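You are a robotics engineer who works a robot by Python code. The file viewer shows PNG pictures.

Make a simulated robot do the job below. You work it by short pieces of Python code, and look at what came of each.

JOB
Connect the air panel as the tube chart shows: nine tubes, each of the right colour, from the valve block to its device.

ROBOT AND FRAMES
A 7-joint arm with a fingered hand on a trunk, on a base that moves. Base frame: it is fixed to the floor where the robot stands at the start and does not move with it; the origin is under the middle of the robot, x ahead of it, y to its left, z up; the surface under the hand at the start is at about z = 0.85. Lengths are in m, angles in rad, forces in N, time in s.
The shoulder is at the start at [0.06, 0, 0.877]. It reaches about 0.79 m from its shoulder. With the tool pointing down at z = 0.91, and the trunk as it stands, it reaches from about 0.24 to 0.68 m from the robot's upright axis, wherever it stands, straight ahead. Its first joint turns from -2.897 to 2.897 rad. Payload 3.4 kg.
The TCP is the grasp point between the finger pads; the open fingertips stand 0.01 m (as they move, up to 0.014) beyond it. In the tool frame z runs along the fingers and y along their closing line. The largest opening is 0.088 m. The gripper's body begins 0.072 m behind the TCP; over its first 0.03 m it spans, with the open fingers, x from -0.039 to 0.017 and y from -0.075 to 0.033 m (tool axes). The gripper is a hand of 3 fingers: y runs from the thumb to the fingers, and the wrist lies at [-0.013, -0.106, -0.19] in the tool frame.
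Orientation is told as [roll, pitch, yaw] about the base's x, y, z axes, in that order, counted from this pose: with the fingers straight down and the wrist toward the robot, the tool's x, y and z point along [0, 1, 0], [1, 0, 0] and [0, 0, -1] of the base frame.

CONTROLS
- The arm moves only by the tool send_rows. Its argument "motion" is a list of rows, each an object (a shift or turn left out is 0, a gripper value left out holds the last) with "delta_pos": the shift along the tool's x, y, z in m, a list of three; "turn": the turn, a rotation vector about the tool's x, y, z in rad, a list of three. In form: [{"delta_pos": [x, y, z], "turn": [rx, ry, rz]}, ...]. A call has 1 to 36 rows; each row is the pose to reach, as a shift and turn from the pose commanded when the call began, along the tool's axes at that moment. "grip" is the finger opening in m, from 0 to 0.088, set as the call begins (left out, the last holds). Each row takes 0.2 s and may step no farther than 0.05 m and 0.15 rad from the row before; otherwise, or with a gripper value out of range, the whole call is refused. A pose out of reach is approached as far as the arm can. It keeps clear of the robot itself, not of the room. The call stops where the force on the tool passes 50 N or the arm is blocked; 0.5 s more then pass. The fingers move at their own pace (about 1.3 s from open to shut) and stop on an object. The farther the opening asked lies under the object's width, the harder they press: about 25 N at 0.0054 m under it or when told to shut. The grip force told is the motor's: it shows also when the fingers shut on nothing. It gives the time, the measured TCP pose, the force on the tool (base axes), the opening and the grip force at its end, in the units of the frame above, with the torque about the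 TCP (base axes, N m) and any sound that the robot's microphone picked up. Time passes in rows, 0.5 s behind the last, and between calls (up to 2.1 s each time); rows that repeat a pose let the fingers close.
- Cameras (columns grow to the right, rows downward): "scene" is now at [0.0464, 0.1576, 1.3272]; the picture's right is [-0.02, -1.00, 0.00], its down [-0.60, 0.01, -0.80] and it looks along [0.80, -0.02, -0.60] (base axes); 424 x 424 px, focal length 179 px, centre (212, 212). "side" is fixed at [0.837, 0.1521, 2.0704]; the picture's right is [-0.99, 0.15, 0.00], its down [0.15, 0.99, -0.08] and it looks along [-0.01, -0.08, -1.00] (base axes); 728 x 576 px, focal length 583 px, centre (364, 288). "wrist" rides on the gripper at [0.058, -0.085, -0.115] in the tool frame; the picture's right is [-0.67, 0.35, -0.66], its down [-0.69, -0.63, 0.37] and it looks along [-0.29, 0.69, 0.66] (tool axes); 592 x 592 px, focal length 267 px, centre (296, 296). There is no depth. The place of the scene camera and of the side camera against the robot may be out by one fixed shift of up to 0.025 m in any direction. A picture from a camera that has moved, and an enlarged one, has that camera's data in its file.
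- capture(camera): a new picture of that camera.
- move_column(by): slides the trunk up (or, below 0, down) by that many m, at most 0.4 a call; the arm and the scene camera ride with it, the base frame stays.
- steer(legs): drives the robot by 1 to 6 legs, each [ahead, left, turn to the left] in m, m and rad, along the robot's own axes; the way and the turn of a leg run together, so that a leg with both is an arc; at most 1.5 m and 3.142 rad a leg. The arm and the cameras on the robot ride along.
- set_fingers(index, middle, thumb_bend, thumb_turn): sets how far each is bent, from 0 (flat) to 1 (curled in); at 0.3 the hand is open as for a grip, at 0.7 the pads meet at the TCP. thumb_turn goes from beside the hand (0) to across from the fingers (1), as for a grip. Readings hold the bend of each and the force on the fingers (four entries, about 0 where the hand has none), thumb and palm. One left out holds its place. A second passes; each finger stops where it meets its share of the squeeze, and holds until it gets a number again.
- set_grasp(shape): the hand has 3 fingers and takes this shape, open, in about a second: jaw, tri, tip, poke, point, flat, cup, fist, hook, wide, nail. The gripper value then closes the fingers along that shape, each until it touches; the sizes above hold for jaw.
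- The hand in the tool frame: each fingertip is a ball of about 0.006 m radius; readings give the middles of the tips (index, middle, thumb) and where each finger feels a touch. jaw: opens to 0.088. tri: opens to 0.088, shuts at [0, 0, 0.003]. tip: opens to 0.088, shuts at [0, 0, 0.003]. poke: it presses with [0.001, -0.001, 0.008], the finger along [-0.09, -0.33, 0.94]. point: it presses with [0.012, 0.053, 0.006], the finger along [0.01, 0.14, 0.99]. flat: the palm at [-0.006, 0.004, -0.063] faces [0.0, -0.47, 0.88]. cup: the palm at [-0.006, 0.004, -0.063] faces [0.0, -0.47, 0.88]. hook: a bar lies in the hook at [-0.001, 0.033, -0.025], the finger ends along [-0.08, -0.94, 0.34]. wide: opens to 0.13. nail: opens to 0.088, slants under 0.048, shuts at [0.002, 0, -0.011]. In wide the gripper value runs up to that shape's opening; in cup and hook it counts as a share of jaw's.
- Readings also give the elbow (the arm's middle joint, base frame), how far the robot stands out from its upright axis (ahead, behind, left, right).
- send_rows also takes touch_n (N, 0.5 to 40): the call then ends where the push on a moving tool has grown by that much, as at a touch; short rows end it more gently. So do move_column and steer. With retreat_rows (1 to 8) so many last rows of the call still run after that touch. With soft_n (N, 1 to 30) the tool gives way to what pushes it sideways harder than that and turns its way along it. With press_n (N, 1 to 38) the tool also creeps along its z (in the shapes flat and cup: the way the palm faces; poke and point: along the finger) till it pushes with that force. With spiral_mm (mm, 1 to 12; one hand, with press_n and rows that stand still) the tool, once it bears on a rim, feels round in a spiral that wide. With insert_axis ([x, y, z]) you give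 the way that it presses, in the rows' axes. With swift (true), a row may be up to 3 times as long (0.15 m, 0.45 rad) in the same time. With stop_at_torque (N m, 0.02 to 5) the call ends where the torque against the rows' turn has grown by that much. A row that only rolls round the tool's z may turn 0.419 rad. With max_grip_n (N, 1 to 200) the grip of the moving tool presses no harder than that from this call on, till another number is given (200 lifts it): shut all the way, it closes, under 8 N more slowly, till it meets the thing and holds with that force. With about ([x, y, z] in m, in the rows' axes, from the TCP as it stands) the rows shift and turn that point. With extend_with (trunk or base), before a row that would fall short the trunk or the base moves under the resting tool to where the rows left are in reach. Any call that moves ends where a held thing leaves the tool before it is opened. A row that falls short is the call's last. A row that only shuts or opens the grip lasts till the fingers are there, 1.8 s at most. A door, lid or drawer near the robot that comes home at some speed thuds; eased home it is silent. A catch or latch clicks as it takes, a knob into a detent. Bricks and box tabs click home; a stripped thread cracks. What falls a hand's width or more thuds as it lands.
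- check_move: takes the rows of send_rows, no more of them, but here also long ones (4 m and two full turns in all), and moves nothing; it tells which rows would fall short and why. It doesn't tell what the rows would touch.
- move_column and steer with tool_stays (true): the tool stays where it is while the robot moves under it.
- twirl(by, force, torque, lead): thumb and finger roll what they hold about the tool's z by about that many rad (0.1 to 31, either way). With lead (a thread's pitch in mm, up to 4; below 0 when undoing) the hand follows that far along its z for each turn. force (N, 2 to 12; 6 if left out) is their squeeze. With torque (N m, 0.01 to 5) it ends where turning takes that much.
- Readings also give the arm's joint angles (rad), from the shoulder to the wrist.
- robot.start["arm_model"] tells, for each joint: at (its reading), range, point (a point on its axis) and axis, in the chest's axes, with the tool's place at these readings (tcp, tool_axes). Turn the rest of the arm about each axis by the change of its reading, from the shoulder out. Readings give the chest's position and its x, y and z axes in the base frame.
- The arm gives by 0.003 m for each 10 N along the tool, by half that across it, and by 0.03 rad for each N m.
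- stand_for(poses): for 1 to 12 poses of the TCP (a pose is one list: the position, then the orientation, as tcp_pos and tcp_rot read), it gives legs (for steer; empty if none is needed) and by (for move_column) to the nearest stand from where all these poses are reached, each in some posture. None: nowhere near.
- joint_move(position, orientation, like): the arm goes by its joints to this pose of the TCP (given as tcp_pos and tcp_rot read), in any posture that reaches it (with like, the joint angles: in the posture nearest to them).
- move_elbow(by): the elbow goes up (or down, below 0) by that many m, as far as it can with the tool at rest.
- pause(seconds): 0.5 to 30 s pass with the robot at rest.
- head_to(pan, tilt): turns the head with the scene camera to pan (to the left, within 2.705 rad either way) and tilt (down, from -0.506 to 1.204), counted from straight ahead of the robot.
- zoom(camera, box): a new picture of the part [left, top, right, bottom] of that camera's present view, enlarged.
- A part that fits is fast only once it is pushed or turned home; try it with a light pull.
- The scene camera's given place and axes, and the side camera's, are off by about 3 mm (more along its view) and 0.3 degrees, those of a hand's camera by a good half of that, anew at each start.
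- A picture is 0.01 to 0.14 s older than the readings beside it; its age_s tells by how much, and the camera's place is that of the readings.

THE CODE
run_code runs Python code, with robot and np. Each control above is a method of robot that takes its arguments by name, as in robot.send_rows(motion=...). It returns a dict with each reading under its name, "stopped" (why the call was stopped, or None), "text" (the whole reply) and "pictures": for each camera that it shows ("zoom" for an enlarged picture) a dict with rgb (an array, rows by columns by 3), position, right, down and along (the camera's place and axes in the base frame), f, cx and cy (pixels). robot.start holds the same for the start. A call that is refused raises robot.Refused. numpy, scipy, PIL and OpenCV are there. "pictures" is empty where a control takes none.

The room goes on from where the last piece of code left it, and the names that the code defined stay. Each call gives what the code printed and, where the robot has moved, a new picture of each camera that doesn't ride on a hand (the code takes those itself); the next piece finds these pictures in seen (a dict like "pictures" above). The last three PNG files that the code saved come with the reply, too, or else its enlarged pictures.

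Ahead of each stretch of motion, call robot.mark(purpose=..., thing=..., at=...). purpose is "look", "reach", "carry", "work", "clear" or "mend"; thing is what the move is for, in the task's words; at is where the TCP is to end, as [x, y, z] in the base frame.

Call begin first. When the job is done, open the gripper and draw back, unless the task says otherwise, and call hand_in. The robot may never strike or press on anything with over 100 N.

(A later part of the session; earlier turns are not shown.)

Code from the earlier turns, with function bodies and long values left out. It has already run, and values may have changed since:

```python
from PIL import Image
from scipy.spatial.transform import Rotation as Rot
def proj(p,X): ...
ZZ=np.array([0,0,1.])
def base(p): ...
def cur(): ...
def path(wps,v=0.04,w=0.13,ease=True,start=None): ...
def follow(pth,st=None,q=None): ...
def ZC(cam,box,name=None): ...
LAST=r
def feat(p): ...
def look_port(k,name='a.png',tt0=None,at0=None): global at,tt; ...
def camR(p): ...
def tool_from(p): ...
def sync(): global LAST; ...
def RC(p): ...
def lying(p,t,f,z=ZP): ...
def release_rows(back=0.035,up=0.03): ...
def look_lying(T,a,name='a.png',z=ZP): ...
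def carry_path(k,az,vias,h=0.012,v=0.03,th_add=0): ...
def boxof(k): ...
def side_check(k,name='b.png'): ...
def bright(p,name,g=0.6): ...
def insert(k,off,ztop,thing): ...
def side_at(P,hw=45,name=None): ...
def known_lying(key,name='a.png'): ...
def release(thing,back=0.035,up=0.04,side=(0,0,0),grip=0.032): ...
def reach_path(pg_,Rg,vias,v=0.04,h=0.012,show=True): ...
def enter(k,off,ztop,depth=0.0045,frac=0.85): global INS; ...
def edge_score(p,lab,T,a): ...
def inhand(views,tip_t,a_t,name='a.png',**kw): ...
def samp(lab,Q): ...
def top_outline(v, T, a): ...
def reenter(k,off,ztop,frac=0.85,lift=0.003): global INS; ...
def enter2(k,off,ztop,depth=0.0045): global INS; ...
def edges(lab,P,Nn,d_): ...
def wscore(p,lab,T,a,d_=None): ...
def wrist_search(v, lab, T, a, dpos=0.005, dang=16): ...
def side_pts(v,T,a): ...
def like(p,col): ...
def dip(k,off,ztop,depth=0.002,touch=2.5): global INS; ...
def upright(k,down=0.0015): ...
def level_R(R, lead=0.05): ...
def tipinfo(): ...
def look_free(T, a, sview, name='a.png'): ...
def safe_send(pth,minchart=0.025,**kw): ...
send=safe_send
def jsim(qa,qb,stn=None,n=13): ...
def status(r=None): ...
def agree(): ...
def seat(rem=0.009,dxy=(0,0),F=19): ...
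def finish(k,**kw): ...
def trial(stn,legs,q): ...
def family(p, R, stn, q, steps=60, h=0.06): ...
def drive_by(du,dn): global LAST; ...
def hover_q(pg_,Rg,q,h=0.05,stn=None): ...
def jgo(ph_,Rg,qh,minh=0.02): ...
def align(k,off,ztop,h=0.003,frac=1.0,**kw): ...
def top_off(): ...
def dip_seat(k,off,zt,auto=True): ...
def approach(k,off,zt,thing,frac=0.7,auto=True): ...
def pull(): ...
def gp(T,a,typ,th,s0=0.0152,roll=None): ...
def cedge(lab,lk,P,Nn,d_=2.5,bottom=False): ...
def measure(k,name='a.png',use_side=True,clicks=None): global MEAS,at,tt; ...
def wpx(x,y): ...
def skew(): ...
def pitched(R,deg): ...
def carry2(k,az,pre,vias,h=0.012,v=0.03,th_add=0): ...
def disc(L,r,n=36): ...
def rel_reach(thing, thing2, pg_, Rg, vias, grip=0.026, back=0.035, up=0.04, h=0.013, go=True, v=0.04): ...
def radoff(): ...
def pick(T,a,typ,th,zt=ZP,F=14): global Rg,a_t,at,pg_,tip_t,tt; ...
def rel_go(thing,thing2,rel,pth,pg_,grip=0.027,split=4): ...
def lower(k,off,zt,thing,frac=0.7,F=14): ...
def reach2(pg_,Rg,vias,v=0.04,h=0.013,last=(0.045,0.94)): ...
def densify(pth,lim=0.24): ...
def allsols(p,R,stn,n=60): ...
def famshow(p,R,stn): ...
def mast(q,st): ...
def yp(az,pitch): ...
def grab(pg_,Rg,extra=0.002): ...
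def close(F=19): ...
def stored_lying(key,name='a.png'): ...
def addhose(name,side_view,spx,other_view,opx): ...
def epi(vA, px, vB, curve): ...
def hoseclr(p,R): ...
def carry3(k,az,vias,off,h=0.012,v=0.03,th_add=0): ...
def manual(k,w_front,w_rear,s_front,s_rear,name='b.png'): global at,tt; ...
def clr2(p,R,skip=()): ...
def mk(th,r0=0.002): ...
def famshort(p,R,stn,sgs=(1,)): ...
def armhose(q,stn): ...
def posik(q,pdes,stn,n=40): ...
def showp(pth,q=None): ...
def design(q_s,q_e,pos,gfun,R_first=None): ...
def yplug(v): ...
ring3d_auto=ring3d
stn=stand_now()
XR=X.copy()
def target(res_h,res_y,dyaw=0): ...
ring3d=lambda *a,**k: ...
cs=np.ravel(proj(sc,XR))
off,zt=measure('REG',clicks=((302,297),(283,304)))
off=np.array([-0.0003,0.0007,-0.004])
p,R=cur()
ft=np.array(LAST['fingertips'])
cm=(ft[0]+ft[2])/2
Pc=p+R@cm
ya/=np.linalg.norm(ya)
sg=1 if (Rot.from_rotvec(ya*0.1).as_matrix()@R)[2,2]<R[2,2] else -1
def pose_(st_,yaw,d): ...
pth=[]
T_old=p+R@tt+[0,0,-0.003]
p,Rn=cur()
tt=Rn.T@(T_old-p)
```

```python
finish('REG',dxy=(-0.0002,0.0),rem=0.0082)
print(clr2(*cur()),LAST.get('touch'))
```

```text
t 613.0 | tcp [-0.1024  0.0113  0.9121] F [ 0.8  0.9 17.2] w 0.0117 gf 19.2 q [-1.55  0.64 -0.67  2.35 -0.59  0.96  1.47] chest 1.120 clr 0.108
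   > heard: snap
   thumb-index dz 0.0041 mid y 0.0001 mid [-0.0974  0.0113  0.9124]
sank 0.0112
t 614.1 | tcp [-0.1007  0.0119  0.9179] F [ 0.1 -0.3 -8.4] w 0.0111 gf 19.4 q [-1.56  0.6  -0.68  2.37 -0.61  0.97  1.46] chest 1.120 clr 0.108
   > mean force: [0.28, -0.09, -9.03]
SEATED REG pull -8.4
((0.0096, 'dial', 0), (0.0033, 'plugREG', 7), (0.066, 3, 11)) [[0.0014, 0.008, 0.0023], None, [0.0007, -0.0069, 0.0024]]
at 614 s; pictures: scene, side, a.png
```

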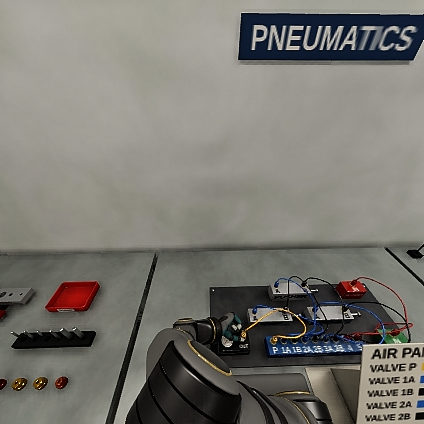

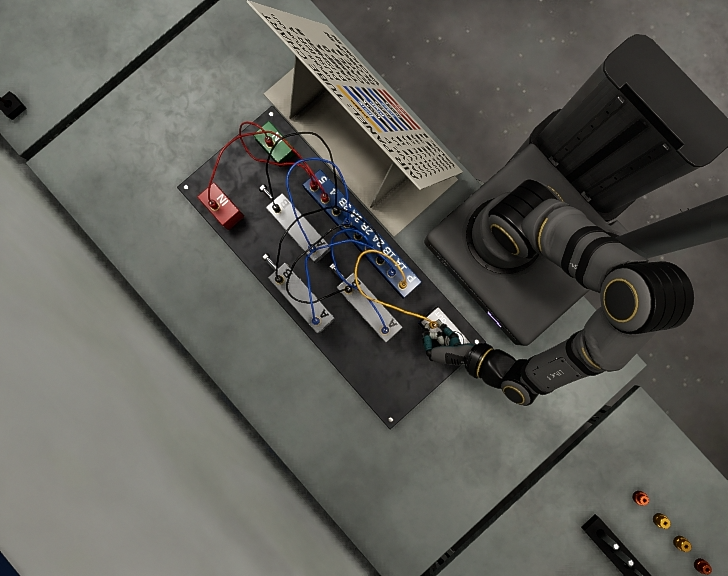

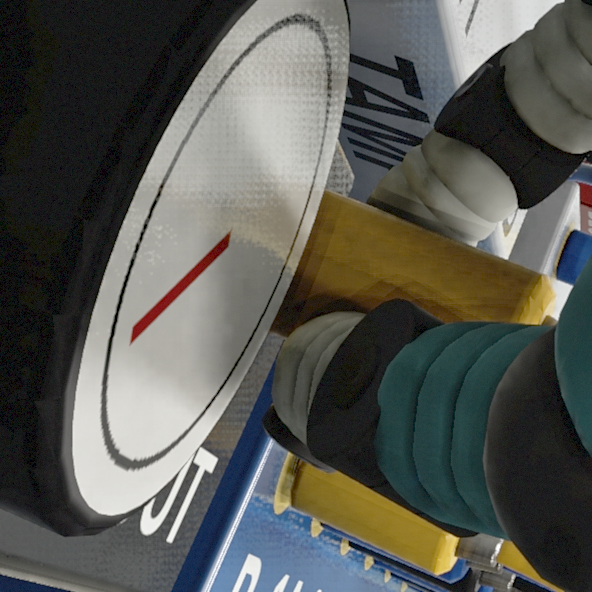

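```python
ring3d=ring3d_auto
rel,st0,pb_=release_rows(0.018,0.045);R=st0[1]
pe=np.array([-0.19,0.085,1.06])
pthE=rel+path([(pb_,R),(pe,R)],v=0.03,start=st0);qs=showp(pthE)
print(min(hoseclr(*x) for x in pthE),[clr2(*x)[0][0] for x in pthE[:7]])
assert min(mast(q,stn) for q in qs)>0.05
robot.mark(purpose='clear',thing='yellow tube end at REGULATOR OUT',at=list(base(pe)))
send(pthE,grip=0.027)
ZC('side',[170,95,490,375],'a.png')
r=robot.capture(camera='wrist');bright(r['pictures']['wrist'],'b.png',0.7)
ZC('scene',[205,250,424,400],'c.png')
```

```text
[-0.1    0.01   0.916] [-1.55  0.61 -0.68  2.37 -0.6   0.96  1.47] True 0.108 mast 0.073
[-0.1    0.01   0.916] [-1.55  0.61 -0.68  2.37 -0.6   0.96  1.47] True 0.108 mast 0.073
[-0.107  0.013  0.954] [-1.61  0.46 -0.75  2.37 -0.65  1.09  1.41] True 0.108 mast 0.071
[-0.126  0.026  1.   ] [-1.64  0.33 -0.79  2.28 -0.68  1.27  1.33] True 0.108 mast 0.077
[-0.155  0.051  1.035] [-1.61  0.35 -0.8   2.11 -0.66  1.37  1.2 ] True 0.108 mast 0.079
[-0.184  0.079  1.057] [-1.55  0.44 -0.78  1.91 -0.62  1.43  1.09] True 0.108 mast 0.081
12 ok True maxdq 0.11 hand (0.0022, 'plugREG', 7) last [-1.53  0.46 -0.78  1.87 -0.61  1.44  1.06]
(0.066, 3, 11) [0.0085, 0.0085, 0.0085, 0.0166, 0.0389, 0.0626, 0.0845]
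t 617.0 | tcp [-0.1916  0.0858  1.0614] F [0.3 0.3 1. ] w 0.0281 gf 0.0 q [-1.51  0.45 -0.75  1.86 -0.62  1.45  1.06] chest 1.120 clr 0.108
at 617 s; pictures: scene, side, a.png, b.png, c.png
```

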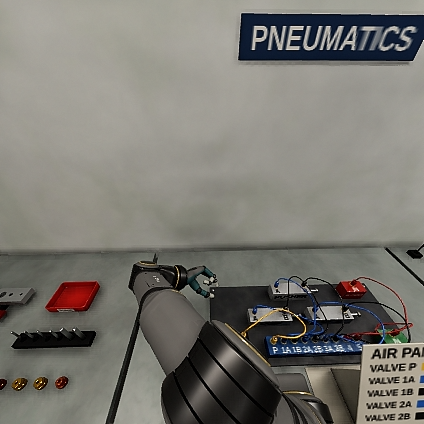

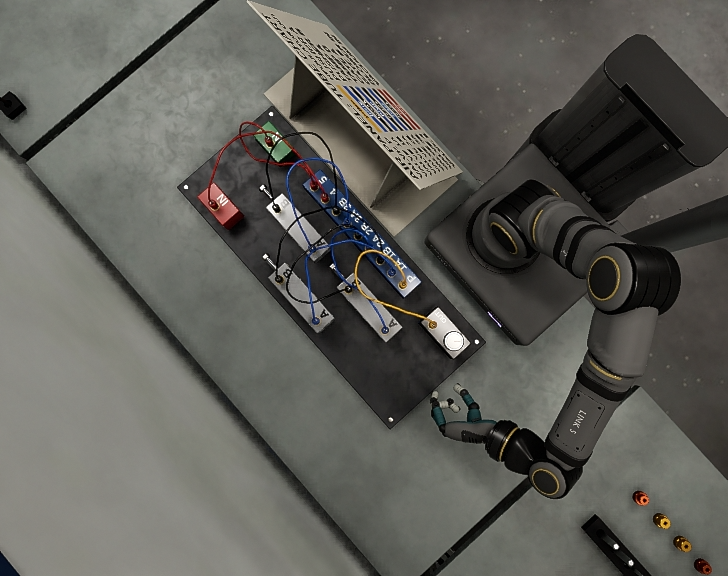

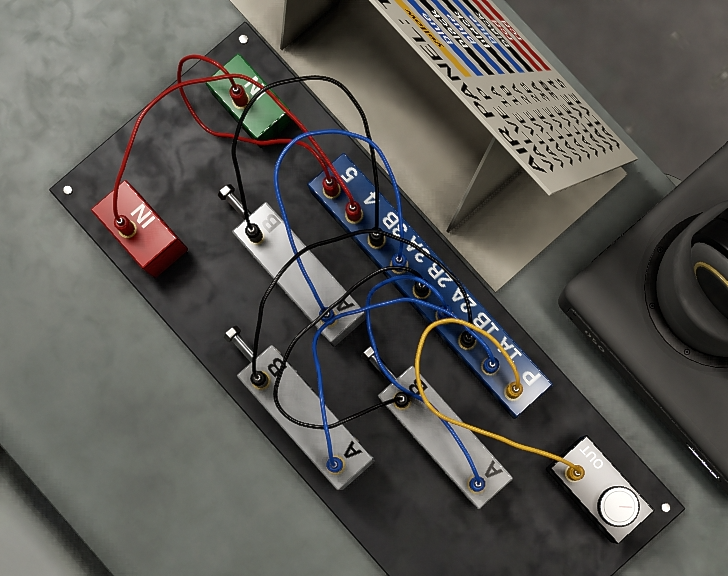

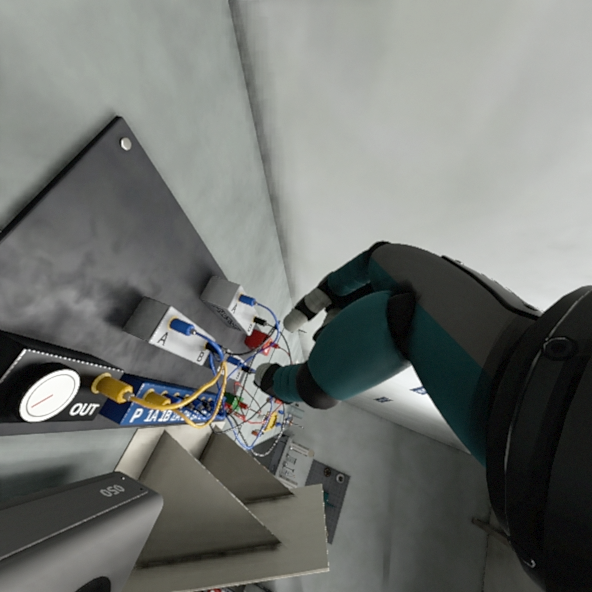

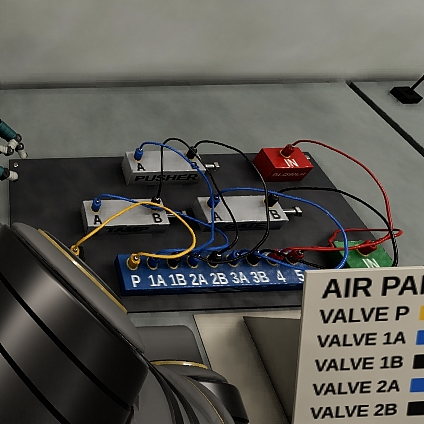

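```python
bright(ZC('side',[275,150,435,300]),'a.png',0.75)
vv=ZC('wrist',[80,280,290,440]);Image.fromarray(np.rot90((255*(vv['rgb']/255.)**0.65).astype(np.uint8),1)).save('b.png')
v1=ZC('scene',[262,300,372,360]);v2=ZC('scene',[255,268,405,330])
Image.fromarray(np.hstack([(255*(x['rgb']/255.)**0.7).astype(np.uint8) for x in (v1,v2)])).save('c.png')
```

```text
at 617 s; pictures: a.png, b.png, c.png
```

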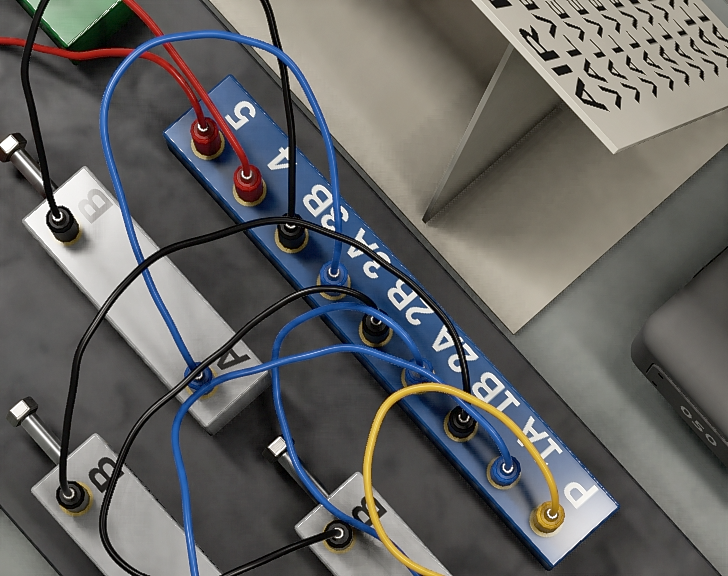

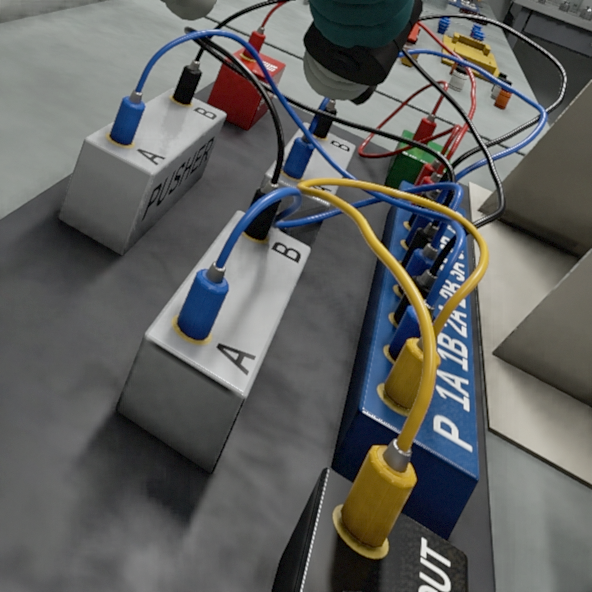

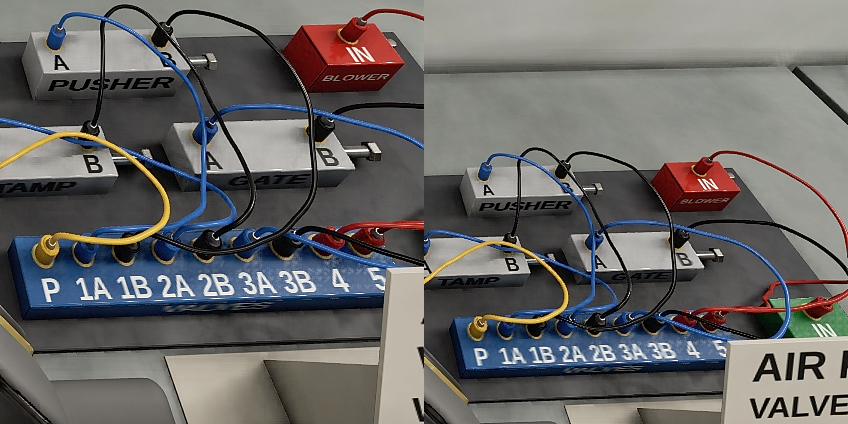

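```python
p,R=cur();pe=p+np.array([-0.025,0.025,0.045])
robot.mark(purpose='clear',thing='air panel',at=list(base(pe)))
pth=path([(pe,R)],v=0.014);print(len(pth),min(mast(x[0],stn) for x in follow(pth)))
send(pth,grip=0.08)
now=robot.capture(camera='side')['pictures']['side']['rgb'];st_=robot.start['pictures']['side']['rgb']
Image.fromarray(np.hstack([st_,now])).save('a.png')
```

```text
6 0.08538009402582752
t 618.6 | tcp [-0.2161  0.1116  1.1062] F [-0.3  0.2 -0.3] w 0.0773 gf 0.0 q [-1.45  0.51 -0.74  1.63 -0.61  1.56  0.92] chest 1.120 clr 0.108
at 619 s; pictures: scene, side, a.png
```

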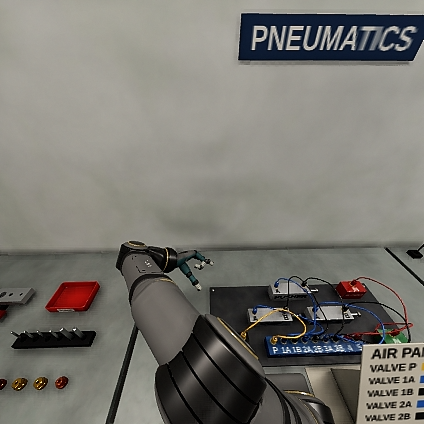

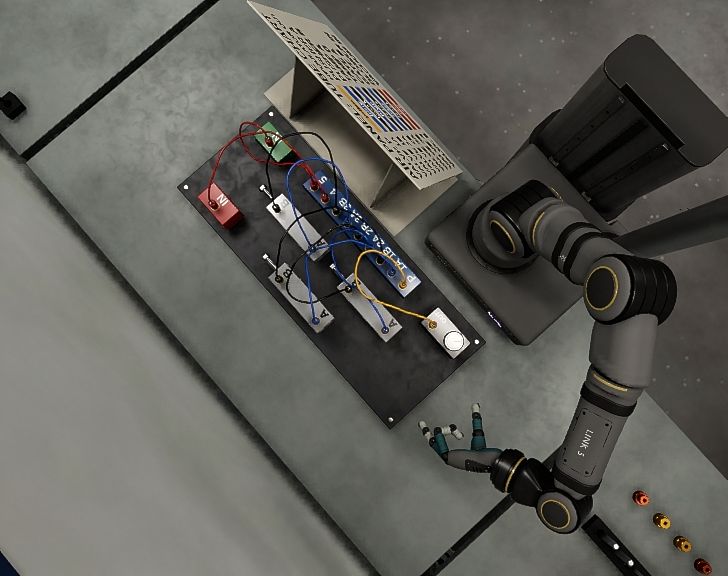

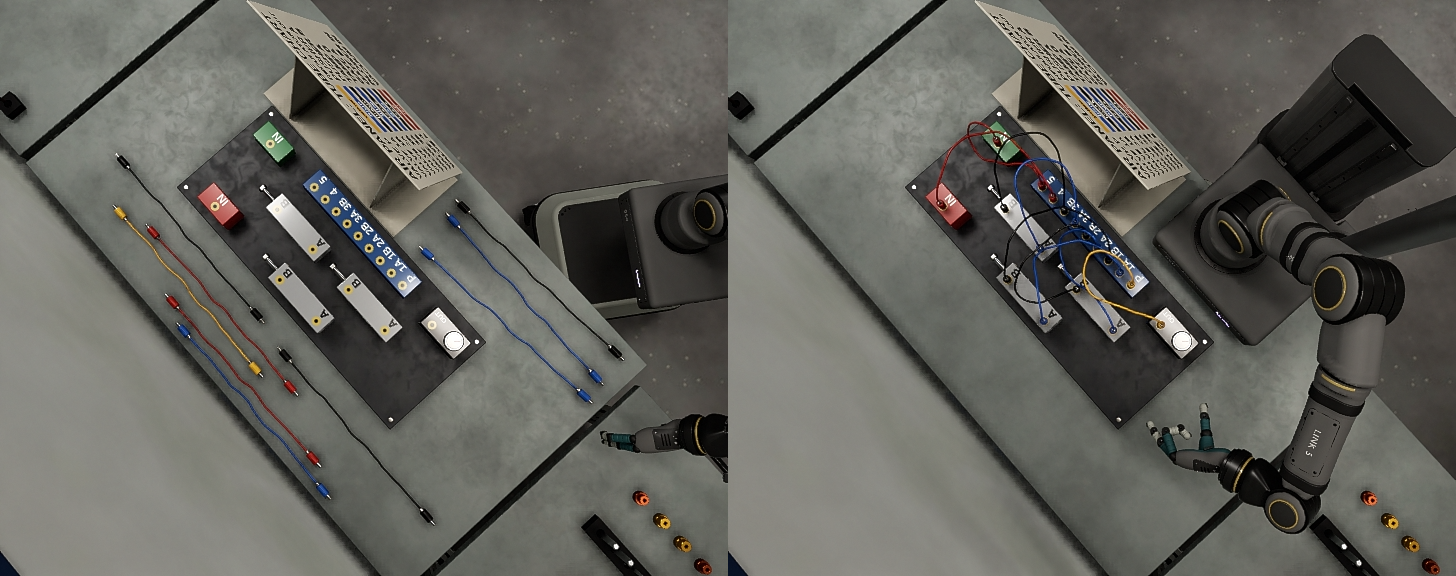

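Request:
hand_in()

```text
Handed in.
```

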